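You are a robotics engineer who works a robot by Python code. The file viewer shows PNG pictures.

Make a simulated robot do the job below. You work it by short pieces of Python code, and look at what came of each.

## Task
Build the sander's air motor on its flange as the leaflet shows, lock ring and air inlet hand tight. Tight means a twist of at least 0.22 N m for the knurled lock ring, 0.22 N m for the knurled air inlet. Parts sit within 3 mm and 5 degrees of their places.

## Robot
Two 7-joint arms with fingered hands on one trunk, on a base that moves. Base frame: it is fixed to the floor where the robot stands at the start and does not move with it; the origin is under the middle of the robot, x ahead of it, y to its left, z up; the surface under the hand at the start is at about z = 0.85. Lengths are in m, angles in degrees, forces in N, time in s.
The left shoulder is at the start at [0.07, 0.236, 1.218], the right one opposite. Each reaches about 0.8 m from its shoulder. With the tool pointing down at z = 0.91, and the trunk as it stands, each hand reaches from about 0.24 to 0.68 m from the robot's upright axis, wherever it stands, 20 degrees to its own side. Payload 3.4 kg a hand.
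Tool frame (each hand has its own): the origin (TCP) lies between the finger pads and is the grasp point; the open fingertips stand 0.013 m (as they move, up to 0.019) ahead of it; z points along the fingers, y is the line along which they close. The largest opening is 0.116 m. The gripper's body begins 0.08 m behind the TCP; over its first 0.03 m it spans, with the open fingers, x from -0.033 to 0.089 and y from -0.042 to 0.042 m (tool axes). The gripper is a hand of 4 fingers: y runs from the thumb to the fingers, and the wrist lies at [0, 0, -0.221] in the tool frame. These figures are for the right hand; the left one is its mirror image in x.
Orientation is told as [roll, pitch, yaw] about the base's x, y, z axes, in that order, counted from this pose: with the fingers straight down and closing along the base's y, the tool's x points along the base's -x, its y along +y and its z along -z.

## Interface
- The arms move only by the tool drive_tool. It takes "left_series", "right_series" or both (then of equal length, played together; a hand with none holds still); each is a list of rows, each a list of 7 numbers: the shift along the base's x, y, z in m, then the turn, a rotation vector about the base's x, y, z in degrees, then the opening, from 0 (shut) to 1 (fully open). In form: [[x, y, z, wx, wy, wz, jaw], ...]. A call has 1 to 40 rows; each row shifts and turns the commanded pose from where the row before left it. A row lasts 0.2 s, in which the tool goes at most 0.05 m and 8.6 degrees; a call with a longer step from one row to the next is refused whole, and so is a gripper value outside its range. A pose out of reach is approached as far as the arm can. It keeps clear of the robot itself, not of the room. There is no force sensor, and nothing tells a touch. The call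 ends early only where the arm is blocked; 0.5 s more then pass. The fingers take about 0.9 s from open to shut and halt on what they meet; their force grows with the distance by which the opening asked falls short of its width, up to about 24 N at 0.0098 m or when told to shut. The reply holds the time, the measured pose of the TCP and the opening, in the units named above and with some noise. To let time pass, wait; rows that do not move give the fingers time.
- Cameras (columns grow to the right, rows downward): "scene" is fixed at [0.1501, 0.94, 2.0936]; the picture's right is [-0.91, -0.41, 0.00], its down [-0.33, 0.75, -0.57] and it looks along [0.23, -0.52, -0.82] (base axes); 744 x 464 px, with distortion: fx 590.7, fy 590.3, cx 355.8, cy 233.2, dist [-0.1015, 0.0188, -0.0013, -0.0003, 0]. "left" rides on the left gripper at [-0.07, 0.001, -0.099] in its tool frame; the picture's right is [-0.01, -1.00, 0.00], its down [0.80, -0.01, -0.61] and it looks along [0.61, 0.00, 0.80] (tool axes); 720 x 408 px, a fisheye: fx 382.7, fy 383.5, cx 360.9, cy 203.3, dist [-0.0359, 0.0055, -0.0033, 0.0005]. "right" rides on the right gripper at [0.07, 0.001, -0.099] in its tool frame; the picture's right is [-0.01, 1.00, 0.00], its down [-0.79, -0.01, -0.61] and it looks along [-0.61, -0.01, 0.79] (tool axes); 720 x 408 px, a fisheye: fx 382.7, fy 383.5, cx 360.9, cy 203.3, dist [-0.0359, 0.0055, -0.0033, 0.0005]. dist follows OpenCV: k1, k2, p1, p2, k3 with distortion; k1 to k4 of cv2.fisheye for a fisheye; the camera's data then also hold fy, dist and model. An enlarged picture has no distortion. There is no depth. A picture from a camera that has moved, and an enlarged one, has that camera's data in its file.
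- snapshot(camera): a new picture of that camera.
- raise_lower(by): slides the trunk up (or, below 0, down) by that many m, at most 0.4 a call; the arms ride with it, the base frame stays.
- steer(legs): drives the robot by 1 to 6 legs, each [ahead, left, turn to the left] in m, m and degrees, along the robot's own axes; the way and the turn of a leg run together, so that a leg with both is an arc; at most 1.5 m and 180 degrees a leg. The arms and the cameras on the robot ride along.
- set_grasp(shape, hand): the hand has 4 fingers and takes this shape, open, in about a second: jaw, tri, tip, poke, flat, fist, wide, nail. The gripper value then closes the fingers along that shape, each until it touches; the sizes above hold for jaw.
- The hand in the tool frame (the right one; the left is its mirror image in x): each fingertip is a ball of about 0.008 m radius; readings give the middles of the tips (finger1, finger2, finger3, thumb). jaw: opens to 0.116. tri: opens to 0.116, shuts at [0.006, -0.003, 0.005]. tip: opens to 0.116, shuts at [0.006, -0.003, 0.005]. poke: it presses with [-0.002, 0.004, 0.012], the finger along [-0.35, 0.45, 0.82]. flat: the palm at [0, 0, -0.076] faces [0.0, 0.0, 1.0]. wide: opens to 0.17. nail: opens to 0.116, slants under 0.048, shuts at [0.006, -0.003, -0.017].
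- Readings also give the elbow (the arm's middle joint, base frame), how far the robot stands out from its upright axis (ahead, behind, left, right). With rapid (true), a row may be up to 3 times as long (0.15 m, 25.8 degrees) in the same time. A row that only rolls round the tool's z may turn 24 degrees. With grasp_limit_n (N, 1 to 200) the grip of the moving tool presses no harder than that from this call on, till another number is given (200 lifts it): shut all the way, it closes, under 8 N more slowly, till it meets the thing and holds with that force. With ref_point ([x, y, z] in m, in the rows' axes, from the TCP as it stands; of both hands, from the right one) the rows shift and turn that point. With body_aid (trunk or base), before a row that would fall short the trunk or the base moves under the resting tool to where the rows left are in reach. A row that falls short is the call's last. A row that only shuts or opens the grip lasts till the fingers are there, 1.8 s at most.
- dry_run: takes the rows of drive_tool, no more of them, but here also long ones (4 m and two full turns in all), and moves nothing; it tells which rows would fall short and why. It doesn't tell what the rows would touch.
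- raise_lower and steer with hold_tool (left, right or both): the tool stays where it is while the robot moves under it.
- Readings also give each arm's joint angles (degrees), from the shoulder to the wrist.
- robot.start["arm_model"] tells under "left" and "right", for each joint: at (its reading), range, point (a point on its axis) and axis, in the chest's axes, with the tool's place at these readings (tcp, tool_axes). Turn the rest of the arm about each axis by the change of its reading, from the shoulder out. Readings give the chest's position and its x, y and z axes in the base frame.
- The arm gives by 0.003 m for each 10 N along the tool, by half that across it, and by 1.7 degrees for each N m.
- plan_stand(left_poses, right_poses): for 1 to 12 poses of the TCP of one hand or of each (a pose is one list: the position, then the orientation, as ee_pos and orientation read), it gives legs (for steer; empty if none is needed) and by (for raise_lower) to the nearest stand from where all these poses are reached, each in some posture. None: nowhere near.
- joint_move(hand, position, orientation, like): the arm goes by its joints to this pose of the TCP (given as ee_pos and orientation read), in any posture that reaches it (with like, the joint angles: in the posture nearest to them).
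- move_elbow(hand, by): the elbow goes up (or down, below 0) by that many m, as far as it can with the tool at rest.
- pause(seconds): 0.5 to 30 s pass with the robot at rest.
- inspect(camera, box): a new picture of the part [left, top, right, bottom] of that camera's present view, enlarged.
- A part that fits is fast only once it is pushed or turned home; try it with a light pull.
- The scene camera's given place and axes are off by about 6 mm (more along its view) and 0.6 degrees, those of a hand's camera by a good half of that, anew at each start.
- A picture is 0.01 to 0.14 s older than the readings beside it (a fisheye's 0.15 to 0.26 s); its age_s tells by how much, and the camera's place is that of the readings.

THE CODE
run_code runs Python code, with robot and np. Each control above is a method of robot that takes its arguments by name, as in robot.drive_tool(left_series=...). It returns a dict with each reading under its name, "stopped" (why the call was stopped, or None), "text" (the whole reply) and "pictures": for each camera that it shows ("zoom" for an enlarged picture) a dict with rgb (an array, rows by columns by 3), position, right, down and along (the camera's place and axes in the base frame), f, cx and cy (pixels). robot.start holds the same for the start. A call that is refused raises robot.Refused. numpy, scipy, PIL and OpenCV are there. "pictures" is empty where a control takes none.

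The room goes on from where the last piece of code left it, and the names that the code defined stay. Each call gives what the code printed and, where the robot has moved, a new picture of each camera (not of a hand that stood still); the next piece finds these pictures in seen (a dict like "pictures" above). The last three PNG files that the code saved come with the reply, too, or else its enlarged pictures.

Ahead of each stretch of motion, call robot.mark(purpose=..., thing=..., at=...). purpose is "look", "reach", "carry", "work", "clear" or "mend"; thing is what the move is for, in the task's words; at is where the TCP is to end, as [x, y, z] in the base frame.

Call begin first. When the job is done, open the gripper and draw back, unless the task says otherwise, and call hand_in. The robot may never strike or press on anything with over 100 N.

Request:
begin()

```text
The code runs in /workdir/runs/start0.
time: 0.0
left_ee_pos: [0.3304, 0.416, 1.2143]
left_orientation: [-0.1, 0.1, 0.0]
left_finger_gap: 0.1159
left_shape: jaw
left_fingertips: [[-0.0185, 0.0659, 0.0043], [0.0188, 0.0656, 0.005], [0.0188, -0.0665, 0.0054], [-0.0192, -0.0661, 0.0052]]
left_joint angles: [24.5, 113.9, 2.3, 109.3, -58.8, 107.5, -70.5]
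left_elbow: [0.0528, 0.4874, 1.3309]
right_ee_pos: [0.4103, 0.0223, 1.1747]
right_orientation: [-0.1, 0.1, 0.1]
right_finger_gap: 0.1158
right_shape: jaw
right_fingertips: [[0.0187, 0.0668, 0.0054], [-0.0184, 0.0658, 0.0048], [-0.0191, -0.0663, 0.0054], [0.019, -0.0668, 0.0054]]
right_joint angles: [97.3, 7.6, -66.0, 86.3, 96.3, -115.2, -8.2]
right_elbow: [0.3396, -0.2432, 1.2653]
trunk travel left (down, up): [-0.725, 0.215]
robot x, y, heading: [-0.0009, -0.0018, 0.1]
stands out: [0.451, 0.263, 0.559, 0.311]
chest position: [0.0023, 0.0021, 1.2185]
chest axes: [[1.0, 0.0, -0.0021], [0.0, 1.0, -0.0015], [0.0021, 0.0015, 1.0]]
at 0 s; pictures: scene, right, left
```

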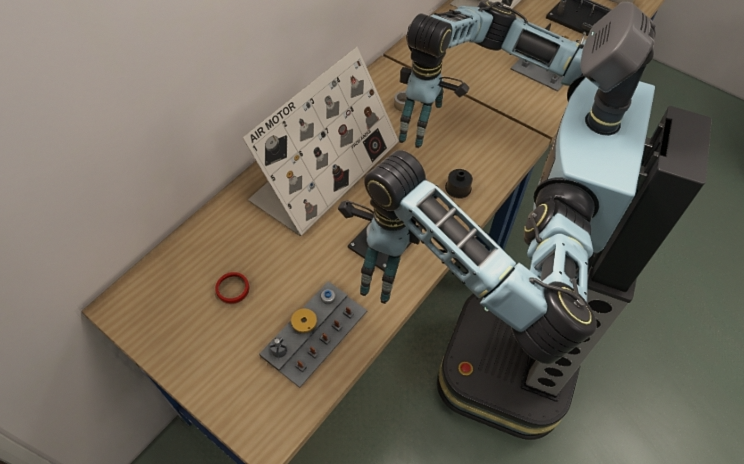

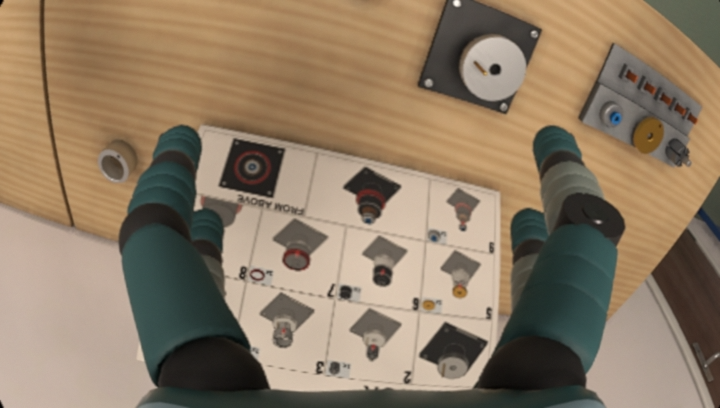

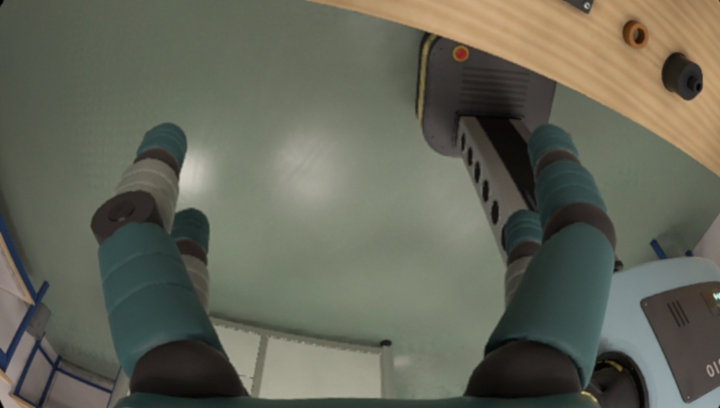

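```python
from PIL import Image
import cv2, os
print(robot.start.keys())
print(robot.start['arm_model'])
for k,v in robot.start['pictures'].items():
    print(k,{a:(b if a!='rgb' else b.shape) for a,b in v.items()})
def save(p,name,rot=False):
    a=p['rgb'] if isinstance(p,dict) else p
    if rot: a=a[::-1,::-1]
    Image.fromarray(np.ascontiguousarray(a)).save(name)
r=robot.inspect(camera='scene',box=[235,40,415,240]); save(r['pictures']['zoom'],'z1.png')
print({a:(b if a!='rgb' else b.shape) for a,b in r['pictures']['zoom'].items()})
r=robot.inspect(camera='right',box=[190,110,510,400]); save(r['pictures']['zoom'],'z2.png',True)
r=robot.inspect(camera='scene',box=[250,270,380,390]); save(r['pictures']['zoom'],'z3.png')
```

```text
dict_keys(['stopped', 'text', 'time', 'left_ee_pos', 'left_orientation', 'left_finger_gap', 'left_shape', 'left_fingertips', 'left_joint angles', 'left_elbow', 'right_ee_pos', 'right_orientation', 'right_finger_gap', 'right_shape', 'right_fingertips', 'right_joint angles', 'right_elbow', 'trunk travel left (down, up)', 'robot x, y, heading', 'stands out', 'chest position', 'chest axes', 'pictures', 'arm_model'])
{'left': {'at': [24.45, 113.85, 2.35, 109.31, -58.76, 107.46, -70.55], 'range': [[-66.0, 170.0], [-23.0, 147.0], [-147.0, 147.0], [2.0, 144.0], [-164.0, 164.0], [-115.0, 115.0], [-172.0, 172.0]], 'point': [[0.0674, 0.1673, 0.0005], [0.0674, 0.2342, 0.0006], [0.0536, 0.3092, 0.0309], [0.047, 0.4837, 0.1144], [0.1382, 0.4773, 0.158], [0.3236, 0.4116, 0.2204], [0.3238, 0.4117, 0.1654]], 'axis': [[0.0, -1.0, -0.0015], [0.9094, -0.0006, 0.4159], [0.1682, -0.914, -0.3691], [0.4173, 0.4053, -0.8134], [-0.8985, 0.3186, -0.3022], [0.3333, 0.9428, 0.0031], [-0.0031, -0.0021, 1.0]], 'slides': [False, False, False, False, False, False, False],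 'tcp': [0.3243, 0.4121, -0.001], 'tool_axes': [[-1.0, 0.0002, -0.0031], [0.0002, 1.0, 0.0021], [0.0031, 0.0021, -1.0]]}, 'right': {'at': [97.32, 7.56, -65.97, 86.34, 96.26, -115.21, -8.25], 'range': [[-66.0, 170.0], [-23.0, 147.0], [-147.0, 147.0], [2.0, 144.0], [-164.0, 164.0], [-115.0, 115.0], [-172.0, 172.0]], 'point': [[0.0674, -0.1711, 0.0], [0.0674, -0.238, -0.0001], [0.148, -0.2488, 0.0104], [0.3381, -0.2481, 0.047], [0.3787, -0.1667, 0.0915], [0.4053, 0.0179, 0.1799], [0.4055, 0.0181, 0.1249]], 'axis': [[0.0, -1.0, -0.0015], [0.1296, 0.0015, -0.9916], [0.9829, -0.1318, 0.1282], [-0.1715, -0.4051, 0.898], [0.1291, 0.8944, 0.4282], [0.9896, -0.144, 0.0025], [0.0028, 0.002, -1.0]], 'slides': [False, False, False, False, False, False, False], 'tcp': [0.4059, 0.0184, -0.0416], 'tool_axes': [[-1.0, 0.0006, -0.0028], [0.0006, 1.0, 0.002], [0.0028, 0.002, -1.0]]}}
scene {'position': array([0.1501, 0.94  , 2.0936]), 'right': array([-0.9128, -0.4083,  0.    ]), 'down': array([-0.3343,  0.7473, -0.5743]), 'along': array([ 0.2345, -0.5242, -0.8187]), 'f': 590.7, 'cx': 355.8, 'cy': 233.2, 'fy': 590.3, 'dist': array([-0.1015,  0.0188, -0.0013, -0.0003,  0.    ]), 'model': 'radial', 'age_s': 0.045, 'rgb': (464, 744, 3)}
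right {'position': array([0.3429, 0.0233, 1.2753]), 'right': array([ 0.0092,  1.    , -0.0012]), 'down': array([ 0.7971, -0.0067,  0.6037]), 'along': array([ 0.6037, -0.0066, -0.7971]), 'f': 382.7, 'cx': 360.9, 'cy': 203.3, 'fy': 383.5, 'dist': array([-0.0359,  0.0055, -0.0033,  0.0005]), 'model': 'fisheye', 'age_s': 0.225, 'rgb': (408, 720, 3)}
left {'position': array([0.3997, 0.4163, 1.3123]), 'right': array([ 0.0092, -1.    ,  0.001 ]), 'down': array([-0.795 , -0.0067,  0.6067]), 'along': array([-0.6066, -0.0064, -0.795 ]), 'f': 382.7, 'cx': 360.9, 'cy': 203.3, 'fy': 383.5, 'dist': array([-0.0359,  0.0055, -0.0033,  0.0005]), 'model': 'fisheye', 'age_s': 0.2, 'rgb': (408, 720, 3)}
{'position': array([0.1501, 0.94  , 2.0936]), 'right': array([-0.9128, -0.4083,  0.    ]), 'down': array([-0.3343,  0.7473, -0.5743]), 'along': array([ 0.2345, -0.5242, -0.8187]), 'f': 1344.4, 'cx': 443.2, 'cy': 446.0, 'age_s': 0.045, 'rgb': (462, 744, 3)}
at 0 s; pictures: z1.png, z2.png, z3.png
```

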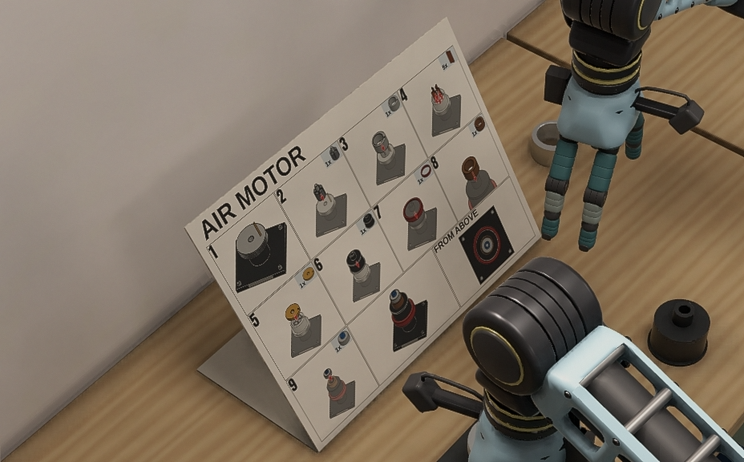

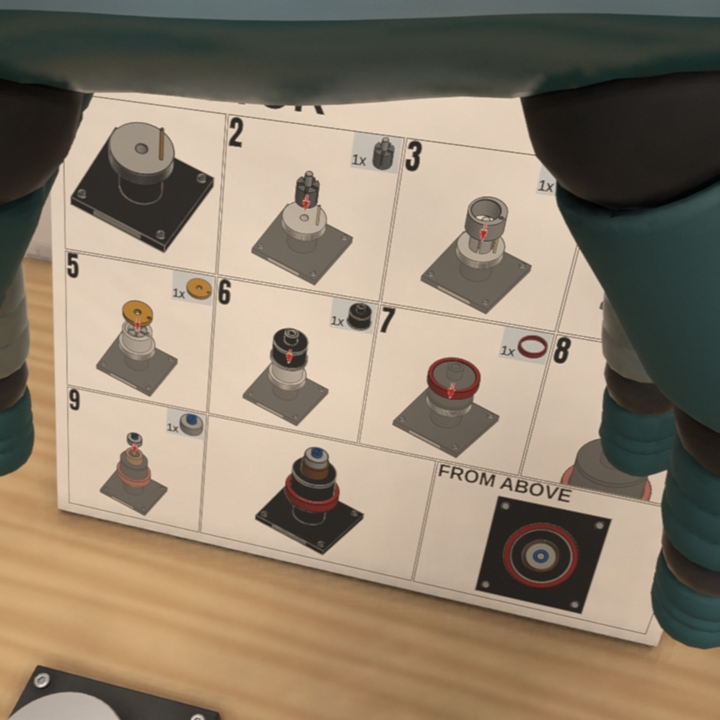

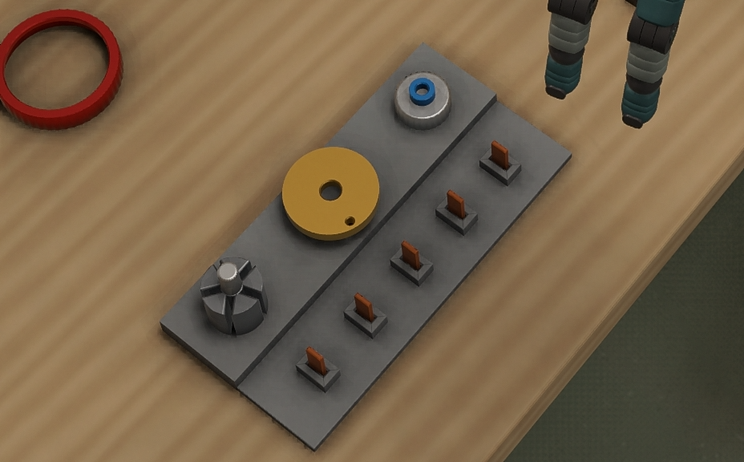

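```python
def zoom(cam,box,name=None,rot=False):
    r=robot.inspect(camera=cam,box=list(box)); p=r['pictures']['zoom']
    if name: save(p,name,rot)
    return p
zoom('right',[410,290,510,400],'z1.png',True)
zoom('right',[330,290,420,380],'z2.png',True)
zoom('right',[245,270,335,360],'z3.png',True)
```

```text
at 0 s; pictures: z1.png, z2.png, z3.png
```

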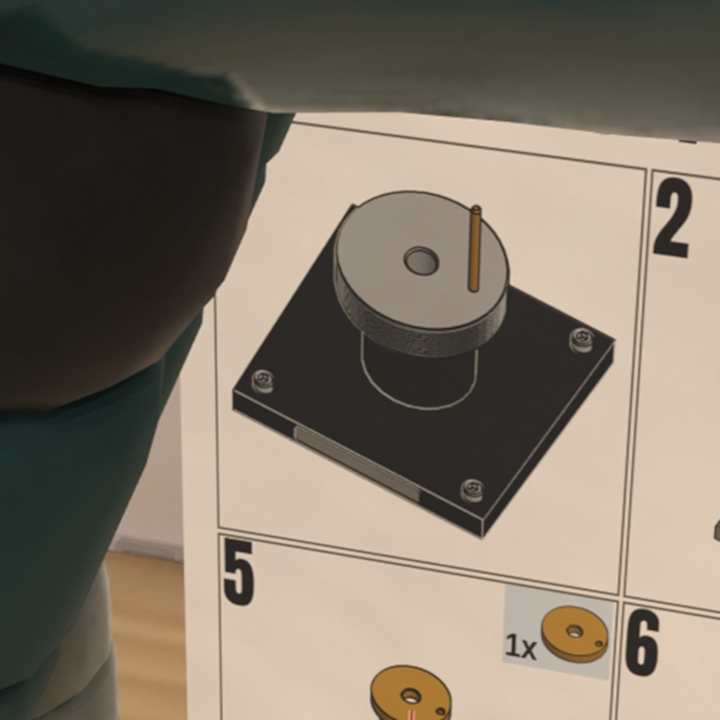

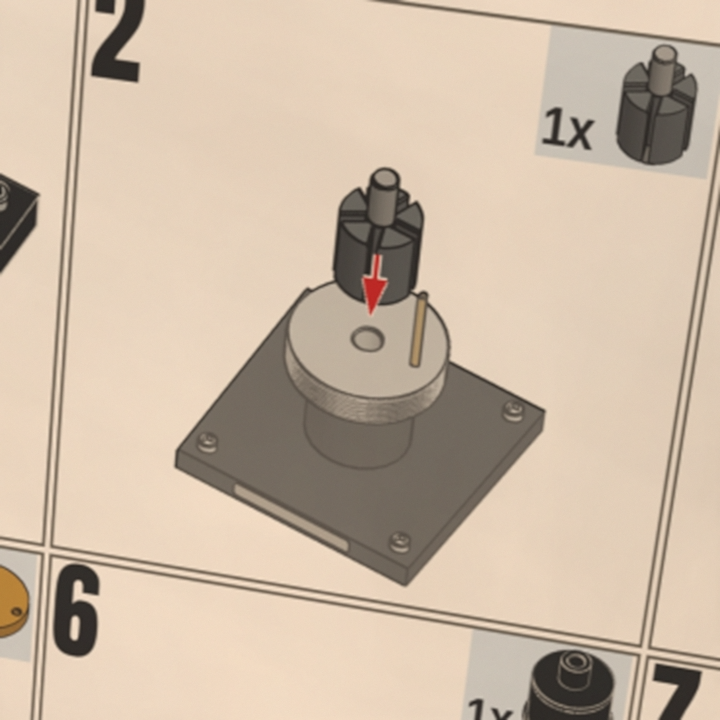

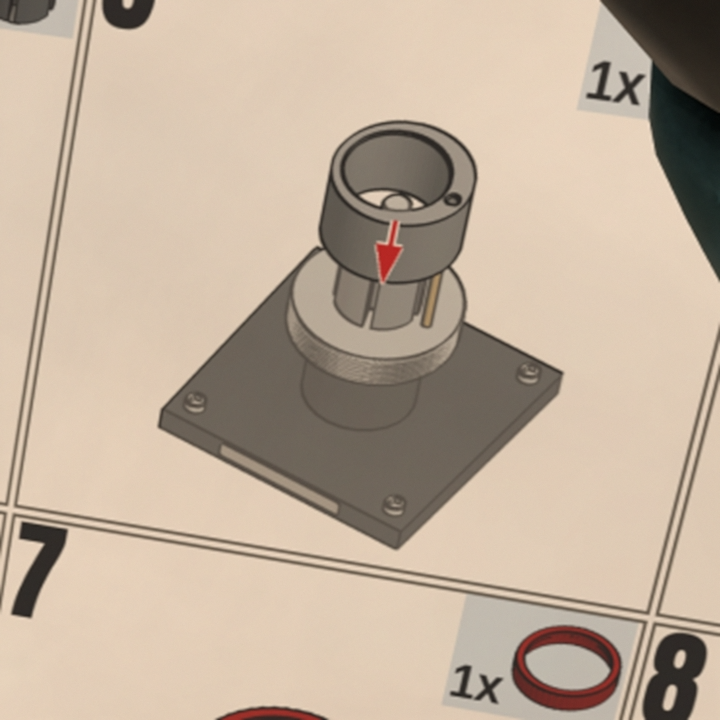

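```python
zoom('scene',[315,55,395,135],'z1.png')
zoom('scene',[255,85,335,165],'z2.png')
zoom('scene',[275,145,355,225],'z3.png')
```

```text
at 0 s; pictures: z1.png, z2.png, z3.png
```

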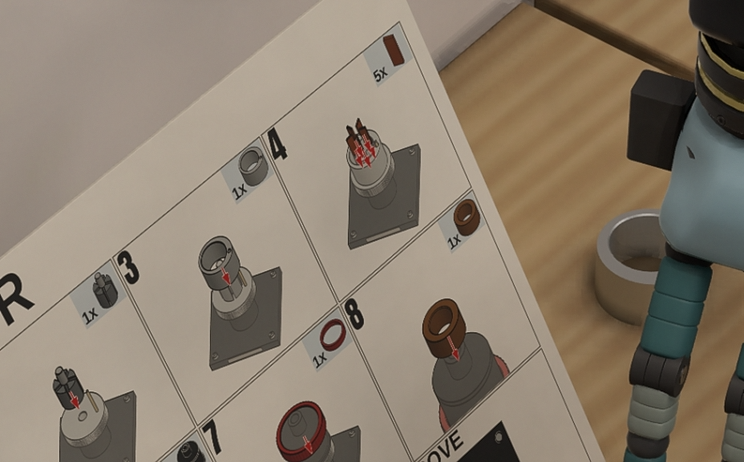

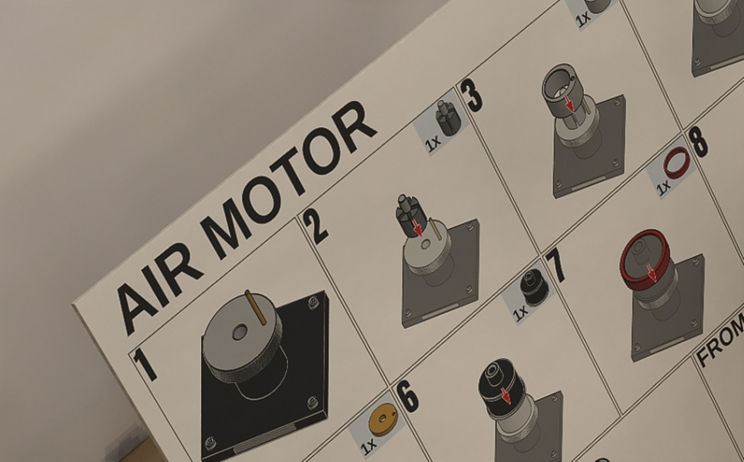

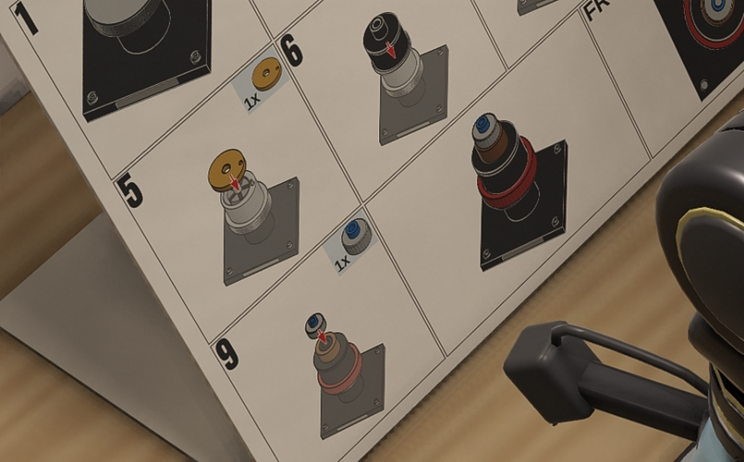

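```python
zoom('right',[410,235,500,325],'z1.png',True)
zoom('right',[325,220,415,310],'z2.png',True)
zoom('right',[240,205,345,295],'z3.png',True)
```

```text
at 0 s; pictures: z1.png, z2.png, z3.png
```

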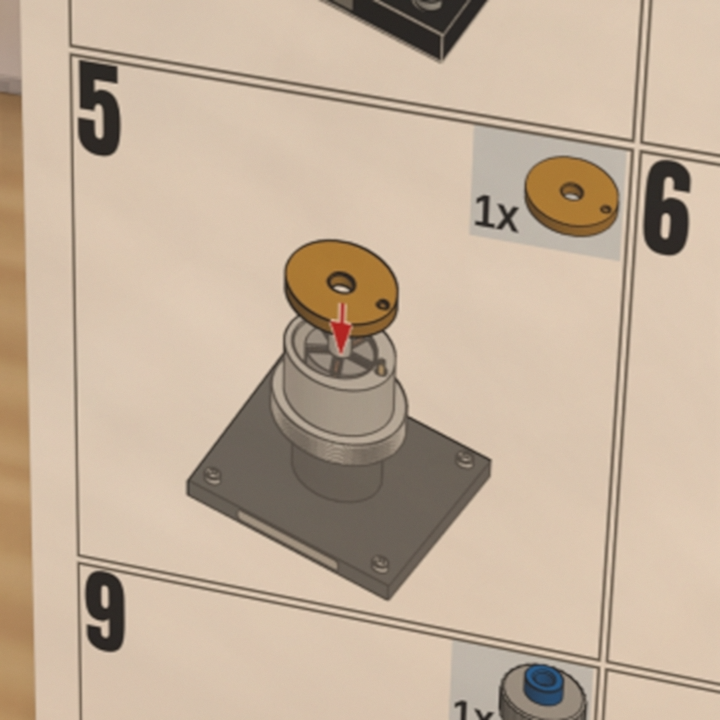

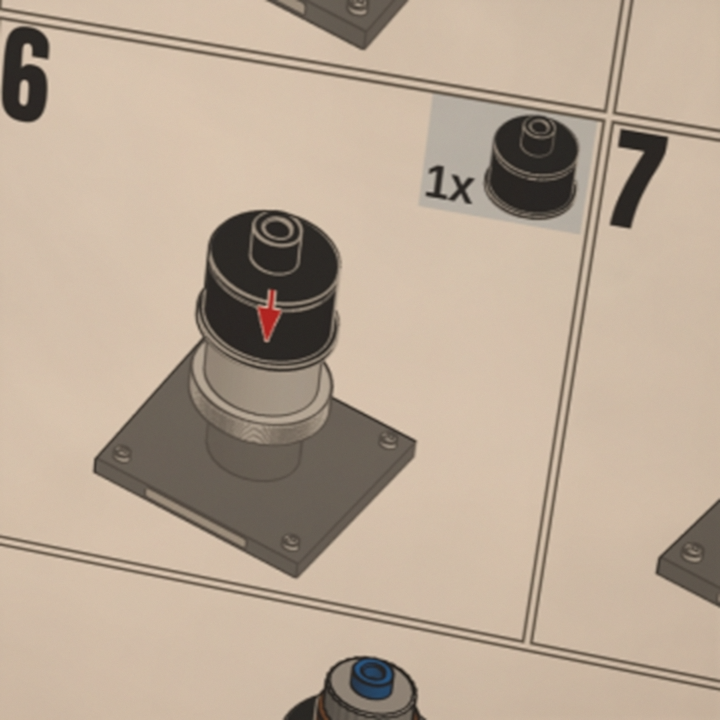

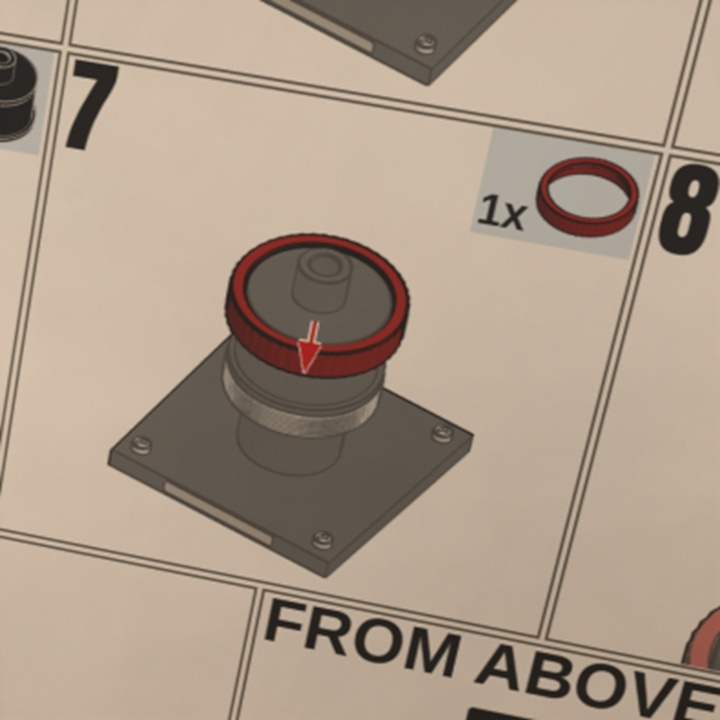

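```python
zoom('right',[420,170,500,250],'z1.png',True)
zoom('right',[330,150,415,235],'z2.png',True)
zoom('right',[210,125,295,210],'z3.png',True)
```

```text
at 0 s; pictures: z1.png, z2.png, z3.png
```

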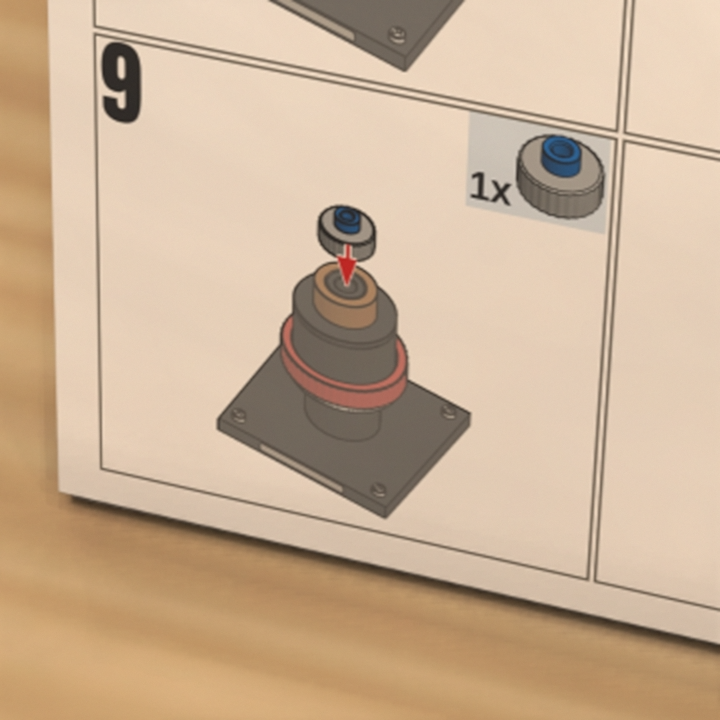

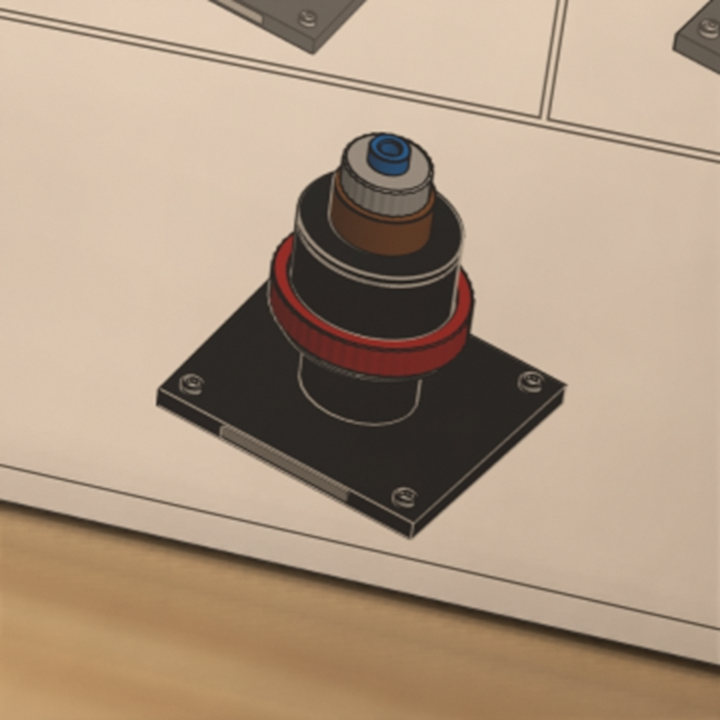

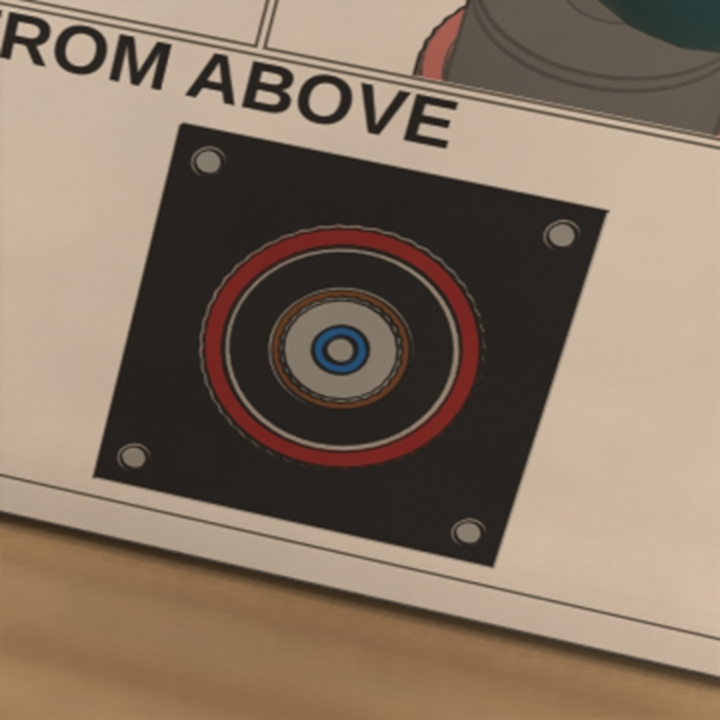

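```python
Z={}
Z['r_fl']=zoom('right',[415,0,545,120],'z1.png',True)
Z['r_tray']=zoom('right',[575,40,710,175],'z2.png',True)
Z['r_cyl']=zoom('right',[85,130,150,195],'z3.png',True)
```

```text
at 0 s; pictures: z1.png, z2.png, z3.png
```

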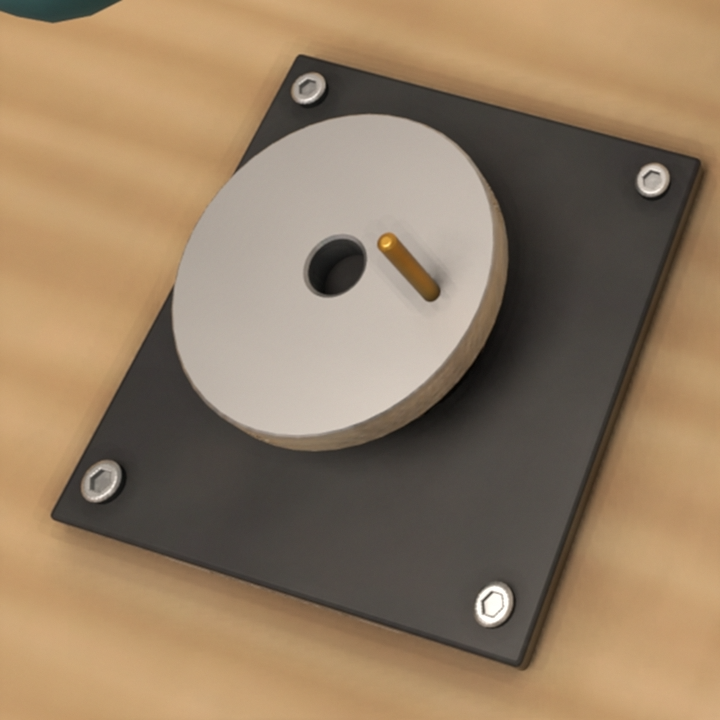

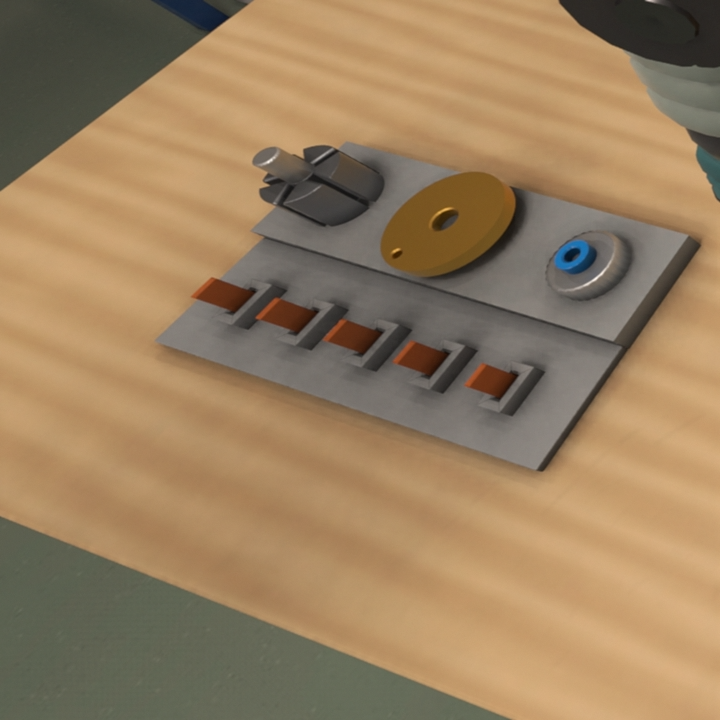

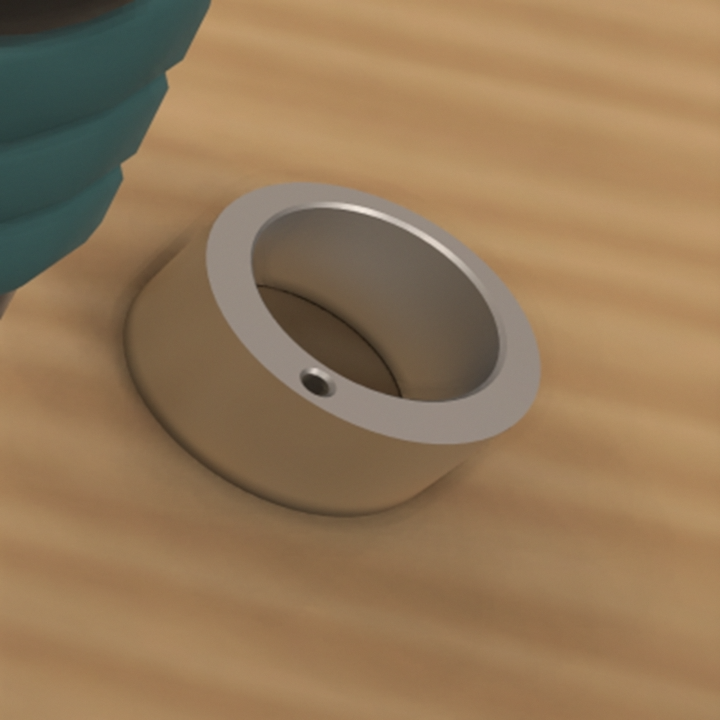

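```python
Z['l_h']=zoom('left',[610,5,715,110],'z1.png')
Z['s_h']=zoom('scene',[400,150,500,212],'z2.png')
Z['s_ring']=zoom('scene',[180,255,290,320],'z3.png')
```

```text
at 0 s; pictures: z1.png, z2.png, z3.png
```

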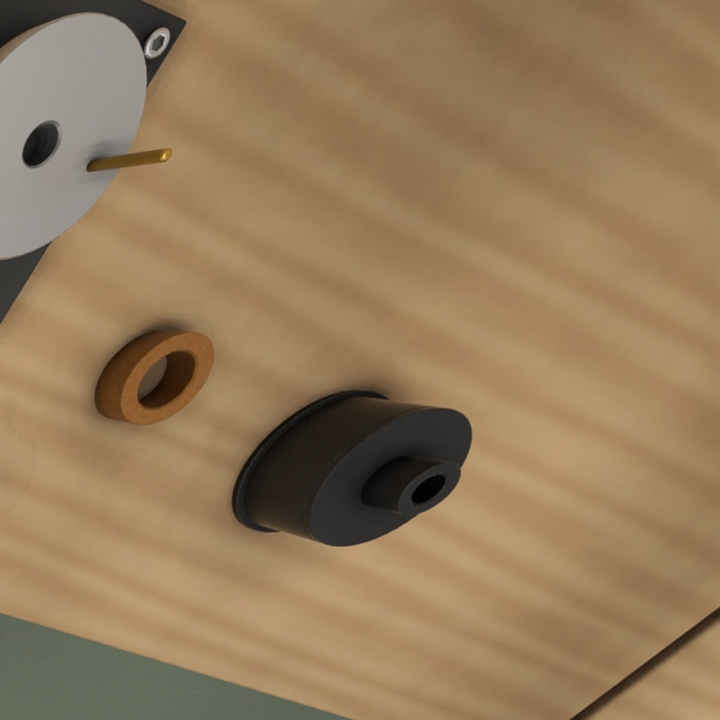

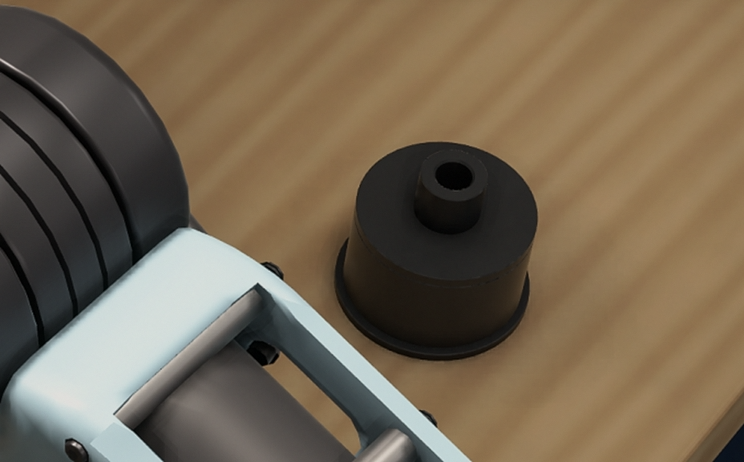

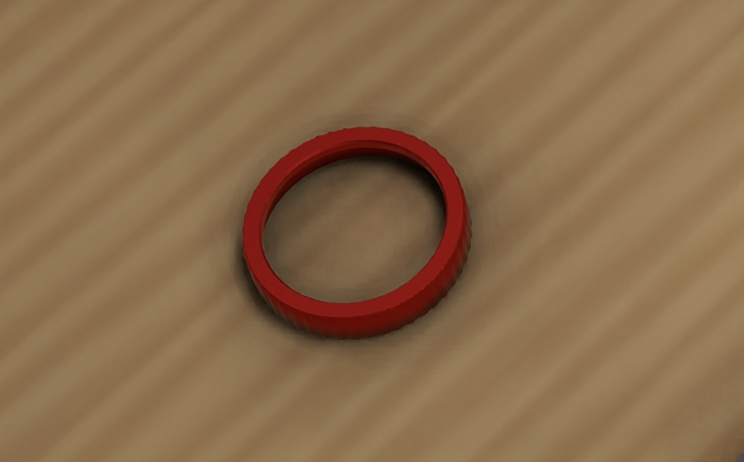

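```python
from scipy.spatial.transform import Rotation as Rot
from scipy.optimize import least_squares
def Rc(p): 
    M=np.array([p['right'],p['down'],p['along']],float).T
    U,S,Vt=np.linalg.svd(M); return U@Vt
def ray(p,u,v):
    f=p['f']; fy=p.get('fy',f)
    m=p.get('model',None)
    if m=='fisheye':
        K=np.array([[f,0,p['cx']],[0,fy,p['cy']],[0,0,1]])
        xd=(u-p['cx'])/f; yd=(v-p['cy'])/fy; td=np.hypot(xd,yd); th=td
        k=p['dist']
        for i in range(20):
            th=td/(1+k[0]*th**2+k[1]*th**4+k[2]*th**6+k[3]*th**8)
        d=np.array([xd/td*np.sin(th),yd/td*np.sin(th),np.cos(th)])
    elif m=='radial':
        K=np.array([[f,0,p['cx']],[0,fy,p['cy']],[0,0,1]])
        x,y=cv2.undistortPoints(np.array([[[u,v]]],float),K,np.array(p['dist'],float))[0,0]
        d=np.array([x,y,1])
    else:
        d=np.array([(u-p['cx'])/f,(v-p['cy'])/fy,1])
    d=Rc(p)@d
    return np.array(p['position'],float),d/np.linalg.norm(d)
def proj(p,X):
    X=np.atleast_2d(np.array(X,float))
    c=(X-np.array(p['position']))@Rc(p)
    f=p['f']; fy=p.get('fy',f); m=p.get('model',None)
    if m=='fisheye':
        r=np.hypot(c[:,0],c[:,1]); th=np.arctan2(r,c[:,2]); k=p['dist']
        td=th*(1+k[0]*th**2+k[1]*th**4+k[2]*th**6+k[3]*th**8)
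        x=c[:,0]/r*td; y=c[:,1]/r*td
    else:
        x=c[:,0]/c[:,2]; y=c[:,1]/c[:,2]
        if m=='radial':
            k=p['dist']; r2=x*x+y*y; g=1+k[0]*r2+k[1]*r2*r2+k[4]*r2**3
            x,y=x*g+2*k[2]*x*y+k[3]*(r2+2*x*x), y*g+k[2]*(r2+2*y*y)+2*k[3]*x*y
    return np.stack([f*x+p['cx'],fy*y+p['cy']],1)
def onz(p,u,v,z):
    o,d=ray(p,u,v); return o+d*(z-o[2])/d[2]
def tri(obs):
    A=np.zeros((3,3)); b=np.zeros(3); rs=[]
    for p,u,v in obs:
        o,d=ray(p,u,v); M=np.eye(3)-np.outer(d,d); A+=M; b+=M@o; rs.append((o,M))
    X=np.linalg.solve(A,b)
    return X,[round(float(np.linalg.norm(M@(X-o)))*1000,2) for o,M in rs]
np.set_printoptions(precision=4,suppress=True,linewidth=160)
for k,v in Z.items(): print(k,{a:(b if a!='rgb' else b.shape) for a,b in v.items()})
F=lambda u,v:(719-u,719-v)
Z['s_tray']=zoom('scene',[250,270,380,390])
print('hole',tri([(Z['r_fl'],*F(335,265)),(Z['l_h'],42,144)]))
print('pin top',tri([(Z['r_fl'],*F(387,241)),(Z['l_h'],167,154)]))
print('pin base',tri([(Z['r_fl'],*F(432,294)),(Z['l_h'],90,166)]))
print('screw',tri([(Z['r_fl'],*F(652,180)),(Z['l_h'],158,42)]))
print('rotor top',tri([(Z['r_tray'],*F(266,157)),(Z['s_tray'],228,271)]))
print('plate',tri([(Z['r_tray'],*F(444,219)),(Z['s_tray'],331,190)]))
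print('plate hole',tri([(Z['r_tray'],*F(396,253)),(Z['s_tray'],350,221)]))
print('inlet',tri([(Z['r_tray'],*F(572,256)),(Z['s_tray'],422,89)]))
print('tray corner',tri([(Z['r_tray'],*F(541,469)),(Z['s_tray'],571,154)]))
print('tray corner',tri([(Z['r_tray'],*F(157,341)),(Z['s_tray'],315,448)]))
print('housing',tri([(Z['l_h'],429,488),(Z['s_h'],453,175)]))
print('ring',onz(Z['s_ring'],355,221,0.865))
print('cyl',onz(Z['r_cyl'],*F(373,312),0.88))
print('sleeve',onz(Z['l_h'],168,378,0.87))
```

```text
r_fl {'position': array([0.3429, 0.0233, 1.2753]), 'right': array([ 0.0092,  1.    , -0.0012]), 'down': array([ 0.7971, -0.0067,  0.6037]), 'along': array([ 0.6037, -0.0066, -0.7971]), 'f': 1581.5, 'cx': -229.0, 'cy': 1059.0, 'age_s': 0.225, 'rgb': (720, 720, 3)}
r_tray {'position': array([0.3429, 0.0233, 1.2753]), 'right': array([ 0.0092,  1.    , -0.0012]), 'down': array([ 0.7971, -0.0067,  0.6037]), 'along': array([ 0.6037, -0.0066, -0.7971]), 'f': 779.6, 'cx': -496.2, 'cy': 676.3, 'age_s': 0.225, 'rgb': (720, 720, 3)}
r_cyl {'position': array([0.3429, 0.0233, 1.2753]), 'right': array([ 0.0092,  1.    , -0.0012]), 'down': array([ 0.7971, -0.0067,  0.6037]), 'along': array([ 0.6037, -0.0066, -0.7971]), 'f': 2423.4, 'cx': 2229.2, 'cy': 685.2, 'age_s': 0.225, 'rgb': (720, 720, 3)}
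l_h {'position': array([0.3997, 0.4163, 1.3123]), 'right': array([ 0.0092, -1.    ,  0.001 ]), 'down': array([-0.795 , -0.0067,  0.6067]), 'along': array([-0.6066, -0.0064, -0.795 ]), 'f': 769.9, 'cx': -615.9, 'cy': 848.2, 'age_s': 0.2, 'rgb': (720, 720, 3)}
s_h {'position': array([0.1501, 0.94  , 2.0936]), 'right': array([-0.9128, -0.4083,  0.    ]), 'down': array([-0.3343,  0.7473, -0.5743]), 'along': array([ 0.2345, -0.5242, -0.8187]), 'f': 4345.3, 'cx': -325.7, 'cy': 617.3, 'age_s': 0.045, 'rgb': (462, 744, 3)}
s_ring {'position': array([0.1501, 0.94  , 2.0936]), 'right': array([-0.9128, -0.4083,  0.    ]), 'down': array([-0.3343,  0.7473, -0.5743]), 'along': array([ 0.2345, -0.5242, -0.8187]), 'f': 3927.9, 'cx': 1182.3, 'cy': -134.4, 'age_s': 0.045, 'rgb': (462, 744, 3)}
hole (array([0.4439, 0.1599, 0.9108]), [6.07, 6.07])
pin top (array([0.4381, 0.1369, 0.9468]), [5.92, 5.92])
pin base (array([0.4377, 0.1373, 0.9101]), [6.01, 6.01])
screw (array([0.4788, 0.0994, 0.8646]), [5.52, 5.52])
rotor top (array([0.5362, 0.5137, 0.9142]), [8.39, 8.39])
plate (array([0.5143, 0.432 , 0.8852]), [8.37, 8.37])
plate hole (array([0.4952, 0.4458, 0.8851]), [8.77, 8.77])
inlet (array([0.4922, 0.3502, 0.8898]), [7.48, 7.48])
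tray corner (array([0.3986, 0.34  , 0.8587]), [9.09, 9.09])
tray corner (array([0.4587, 0.5702, 0.8569]), [10.19, 10.19])
housing (array([ 0.314 , -0.1241,  0.888 ]), [3.68, 3.68])
ring [0.7096 0.417  0.865 ]
cyl [ 0.5735 -0.3342  0.88  ]
sleeve [0.3573 0.0287 0.87  ]
at 0 s; pictures: 023_zoom.png
```

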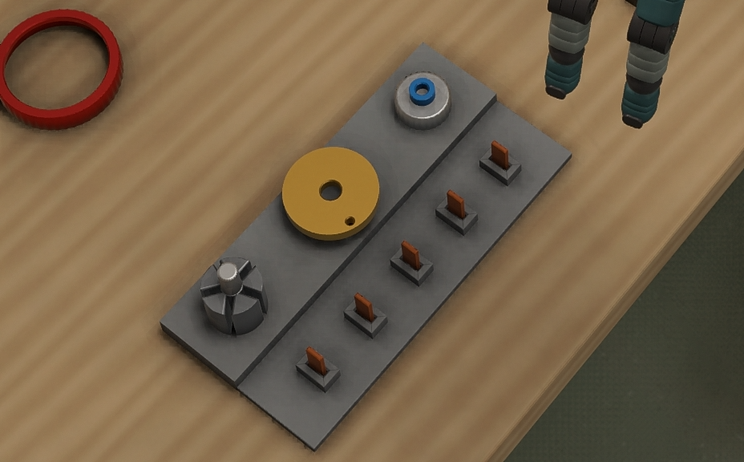

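```python
L=[];
for i in range(12):
    r=robot.snapshot(camera='left')
    if i==0: print(r.keys()); print(r['text'])
    p=r['pictures']['left']
    L.append(np.r_[p['position'],p['right'],p['along']])
L=np.array(L); print(L)
```

```text
dict_keys(['stopped', 'text', 'taken', 'pictures'])
taken
[[ 0.3997  0.4163  1.3123  0.0092 -1.      0.001  -0.6066 -0.0064 -0.795 ]
 [ 0.3997  0.4163  1.3123  0.0092 -1.      0.001  -0.6066 -0.0064 -0.795 ]
 [ 0.3997  0.4163  1.3123  0.0092 -1.      0.001  -0.6066 -0.0064 -0.795 ]
 [ 0.3997  0.4163  1.3123  0.0092 -1.      0.001  -0.6066 -0.0064 -0.795 ]
 [ 0.3997  0.4163  1.3123  0.0092 -1.      0.001  -0.6066 -0.0064 -0.795 ]
 [ 0.3997  0.4163  1.3123  0.0092 -1.      0.001  -0.6066 -0.0064 -0.795 ]
 [ 0.3997  0.4163  1.3123  0.0092 -1.      0.001  -0.6066 -0.0064 -0.795 ]
 [ 0.3997  0.4163  1.3123  0.0092 -1.      0.001  -0.6066 -0.0064 -0.795 ]
 [ 0.3997  0.4163  1.3123  0.0092 -1.      0.001  -0.6066 -0.0064 -0.795 ]
 [ 0.3997  0.4163  1.3123  0.0092 -1.      0.001  -0.6066 -0.0064 -0.795 ]
 [ 0.3997  0.4163  1.3123  0.0092 -1.      0.001  -0.6066 -0.0064 -0.795 ]
 [ 0.3997  0.4163  1.3123  0.0092 -1.      0.001  -0.6066 -0.0064 -0.795 ]]
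at 0 s; pictures: none, as the robot has not moved
```

```python
L=[]
for i in range(6):
    r=robot.pause(seconds=0.5)
    pl=robot.snapshot(camera='left')['pictures']['left']; pr=robot.snapshot(camera='right')['pictures']['right']
    print(r['left_ee_pos'],r['left_orientation'],pl['position'],pl['along'],pl['right'])
    print('    ',r['right_ee_pos'],r['right_orientation'],pr['position'],pr['along'],pr['right'],r['chest position'],r['robot x, y, heading'])
print(r['text'])
```

```text
[0.3291, 0.415, 1.2141] [-0.1, 0.1, 0.0] [0.3998 0.4158 1.3125] [-0.6075 -0.0071 -0.7943] [ 0.009 -1.     0.002]
     [0.4101, 0.0218, 1.1742] [-0.1, 0.1, 0.1] [0.3429 0.0228 1.2749] [ 0.6029 -0.0074 -0.7978] [ 0.0091  1.     -0.0023] [0.0023, 0.002, 1.2185] [-0.0009, -0.0018, 0.1]
[0.3291, 0.4151, 1.2141] [-0.1, 0.1, 0.0] [0.3998 0.4159 1.3125] [-0.6075 -0.0072 -0.7943] [ 0.0092 -1.      0.0021]
     [0.4105, 0.0227, 1.1748] [-0.1, 0.1, 0.1] [0.3433 0.0238 1.2754] [ 0.6029 -0.0076 -0.7978] [ 0.0092  1.     -0.0024] [0.0023, 0.0021, 1.2185] [-0.0009, -0.0018, 0.1]
[0.3291, 0.4151, 1.214] [-0.1, 0.1, 0.0] [0.3998 0.4159 1.3124] [-0.6075 -0.0072 -0.7943] [ 0.0091 -1.      0.0021]
     [0.4105, 0.0227, 1.1748] [-0.1, 0.1, 0.1] [0.3433 0.0238 1.2754] [ 0.6029 -0.0074 -0.7977] [ 0.0092  1.     -0.0023] [0.0023, 0.0021, 1.2185] [-0.0009, -0.0018, 0.1]
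[0.3291, 0.4151, 1.2141] [-0.1, 0.1, 0.0] [0.3998 0.4159 1.3125] [-0.6075 -0.0071 -0.7944] [ 0.0091 -1.      0.002 ]
     [0.4105, 0.0227, 1.1748] [-0.1, 0.1, 0.1] [0.3433 0.0238 1.2754] [ 0.6029 -0.0074 -0.7978] [ 0.0092  1.     -0.0023] [0.0023, 0.0021, 1.2185] [-0.0009, -0.0018, 0.1]
[0.3291, 0.4151, 1.2141] [-0.1, 0.1, 0.0] [0.3998 0.4159 1.3125] [-0.6075 -0.0072 -0.7943] [ 0.0092 -1.      0.002 ]
     [0.4105, 0.0227, 1.1748] [-0.1, 0.1, 0.1] [0.3433 0.0238 1.2754] [ 0.6029 -0.0074 -0.7978] [ 0.0092  1.     -0.0022] [0.0023, 0.0021, 1.2185] [-0.0009, -0.0018, 0.1]
[0.3291, 0.4151, 1.2141] [-0.1, 0.1, 0.0] [0.3998 0.4159 1.3125] [-0.6075 -0.0072 -0.7943] [ 0.0092 -1.      0.002 ]
     [0.4105, 0.0227, 1.1748] [-0.1, 0.1, 0.1] [0.3433 0.0238 1.2754] [ 0.6029 -0.0074 -0.7978] [ 0.0092  1.     -0.0022] [0.0023, 0.0021, 1.2185] [-0.0009, -0.0018, 0.1]
time: 3.1
left_ee_pos: [0.3291, 0.4151, 1.2141]
left_orientation: [-0.1, 0.1, 0.0]
left_finger_gap: 0.1159
left_shape: jaw
left_fingertips: [[-0.0185, 0.0659, 0.0043], [0.0188, 0.0656, 0.005], [0.0188, -0.0665, 0.0054], [-0.0192, -0.0661, 0.0052]]
left_joint angles: [24.3, 113.9, 2.5, 109.3, -58.6, 107.5, -70.5]
left_elbow: [0.0528, 0.4874, 1.3309]
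right_ee_pos: [0.4105, 0.0227, 1.1748]
right_orientation: [-0.1, 0.1, 0.1]
right_finger_gap: 0.1158
right_shape: jaw
right_fingertips: [[0.0187, 0.0668, 0.0054], [-0.0184, 0.0658, 0.0048], [-0.0191, -0.0663, 0.0054], [0.019, -0.0668, 0.0054]]
right_joint angles: [97.4, 7.4, -66.0, 86.1, 96.3, -115.3, -8.3]
right_elbow: [0.3444, -0.2456, 1.2647]
trunk travel left (down, up): [-0.725, 0.215]
robot x, y, heading: [-0.0009, -0.0018, 0.1]
stands out: [0.452, 0.263, 0.559, 0.311]
chest position: [0.0023, 0.0021, 1.2185]
chest axes: [[1.0, 0.0, -0.0021], [0.0, 1.0, -0.0016], [0.0021, 0.0016, 1.0]]
at 3 s; pictures: scene
```

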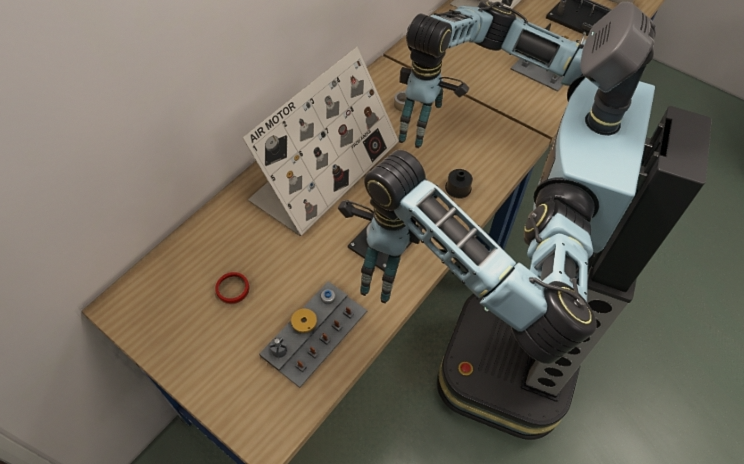

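```python
S0=robot.start['pictures']['scene']; R0=robot.start['pictures']['right']; L0=robot.start['pictures']['left']
print('leaf BL',tri([(S0,301,234),(R0,499,191)]), onz(S0,301,234,.85), onz(R0,499,191,.85))
print('leaf BR',onz(S0,399,147,.85), onz(R0,202,125,.85))
print('leaf foot',onz(S0,248,200,.85))
bl=onz(S0,301,234,.85); br=onz(S0,399,147,.85); e=(bl-br)/np.linalg.norm(bl-br)
for uv,b in (((243,137),bl),((358,47),br)):
    o,d=ray(S0,*uv); t=((b-o)@e)/(d@e); print('top',o+t*d)
print('edge',onz(S0,290,462,.85),onz(S0,440,282,.85),onz(S0,548,147,.85),onz(S0,83,312,.85))
for nm,uv in dict(tl=(423,42),tr=(496,97),bl=(160,324),br=(236,383)).items(): print(nm,onz(Z['s_tray'],*uv,.87))
for uv in [(499,145),(455,194),(410,246),(363,297),(316,351)]: print(onz(Z['s_tray'],*uv,.882))
print('cyl scene',onz(S0,401,99,.88))
print(robot.plan_stand(left_poses=[[0.536,0.514,0.89,0,0,-15],[0.44,0.16,0.93,0,0,-15],[0.43,0.36,0.88,0,0,-15]],right_poses=[[0.573,-0.334,0.87,0,0,0],[0.44,0.16,0.93,0,0,45],[0.314,-0.124,0.87,0,0,0]]))
print(robot.plan_stand(left_poses=[[0.71,0.417,0.86,0,0,-15],[0.44,0.16,0.93,0,0,-15]]))
print(robot.plan_stand(left_poses=[[0.536,0.514,0.89,0,0,-15],[0.71,0.417,0.86,0,0,-15],[0.44,0.16,0.93,0,0,-15],[0.43,0.36,0.88,0,0,-15]],right_poses=[[0.573,-0.334,0.87,0,0,0],[0.44,0.16,0.93,0,0,45],[0.314,-0.124,0.87,0,0,0]]))
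print(robot.dry_run(left_series=[[0.207,0.099,-0.17,0,0,-15,0.7],[0,0,-0.155,0,0,0,0.7],[0,0,0.1,0,0,0,0.7],[-0.096,-0.354,0,0,0,0,0.7],[0,0,-0.06,0,0,0,0.7]],right_series=[[0.05,-0.3,-0.05,0,0,0,1],[0.11,-0.056,-0.12,0,0,0,1],[0,0,-0.13,0,0,0,1],[0,0,0,0,0,0,1],[0,0,0,0,0,0,1]]))
```

```text
leaf BL (array([0.631 , 0.2107, 0.8646]), [2.75, 2.75]) [0.6339 0.2035 0.85  ] [0.6446 0.2173 0.85  ]
leaf BR [ 0.5166 -0.1832  0.85  ] [ 0.536  -0.1854  0.85  ]
leaf foot [0.8152 0.1625 0.85  ]
top [0.7913 0.1558 1.0936]
top [ 0.6665 -0.2287  1.1203]
edge [0.3952 0.7224 0.85  ] [0.2595 0.1927 0.85  ] [ 0.1213 -0.3636  0.85  ] [1.0098 0.6231 0.85  ]
tl [0.5041 0.3116 0.87  ]
tr [0.4456 0.3287 0.87  ]
bl [0.5618 0.5457 0.87  ]
br [0.5041 0.5594 0.87  ]
[0.4272 0.3641 0.882 ]
[0.4376 0.4048 0.882 ]
[0.4474 0.4464 0.882 ]
[0.4583 0.4866 0.882 ]
[0.468  0.5274 0.882 ]
cyl scene [ 0.5749 -0.3423  0.88  ]
{'stopped': None, 'text': 'legs: [[0.15, 0.075, 0.0]]\nby: 0.1', 'legs': [[0.15, 0.075, 0.0]], 'by': 0.1, 'pictures': {}}
{'stopped': None, 'text': 'legs: [[0.225, 0.15, 0.0]]\nby: 0.0', 'legs': [[0.225, 0.15, 0.0]], 'by': 0.0, 'pictures': {}}
{'stopped': None, 'text': 'legs: [[0.225, 0.0, 0.0]]\nby: 0.1', 'legs': [[0.225, 0.0, 0.0]], 'by': 0.1, 'pictures': {}}
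{'stopped': None, 'text': 'left hand would fall short: row 2 (row 2: joint 1, 2 at its end (1 is at the shoulder); short by 0.038 m and 0.0 degrees; another posture of the arm reaches the last pose; with body_aid the robot looks for a place from which the rows are in reach)\nleft fingertips at the last pose, as now bent (base frame): [[0.475, 0.218, 0.925], [0.438, 0.228, 0.925], [0.404, 0.101, 0.925], [0.44, 0.091, 0.925]]\nright fingertips at the last pose, as now bent (base frame): [[0.551, -0.269, 0.87], [0.589, -0.269, 0.87], [0.589, -0.401, 0.87], [0.551, -0.401, 0.87]]', 'left hand would fall short': 'row 2 (row 2: joint 1, 2 at its end (1 is at the shoulder); short by 0.038 m and 0.0 degrees; another posture of the arm reaches the last pose; with body_aid the robot looks for a place from which the rows are in reach)', 'left fingertips at the last pose, as now bent (base frame)': [[0.475, 0.218, 0.925], [0.438, 0.228, 0.925], [0.404, 0.101, 0.925], [0.44, 0.091, 0.925]], 'right fingertips at the last pose, as now bent (base frame)': [[0.551, -0.269, 0.87], [0.589, -0.269, 0.87], [0.589, -0.401, 0.87], [0.551, -0.401, 0.87]], 'pictures': {}}
at 3 s; pictures: scene
```

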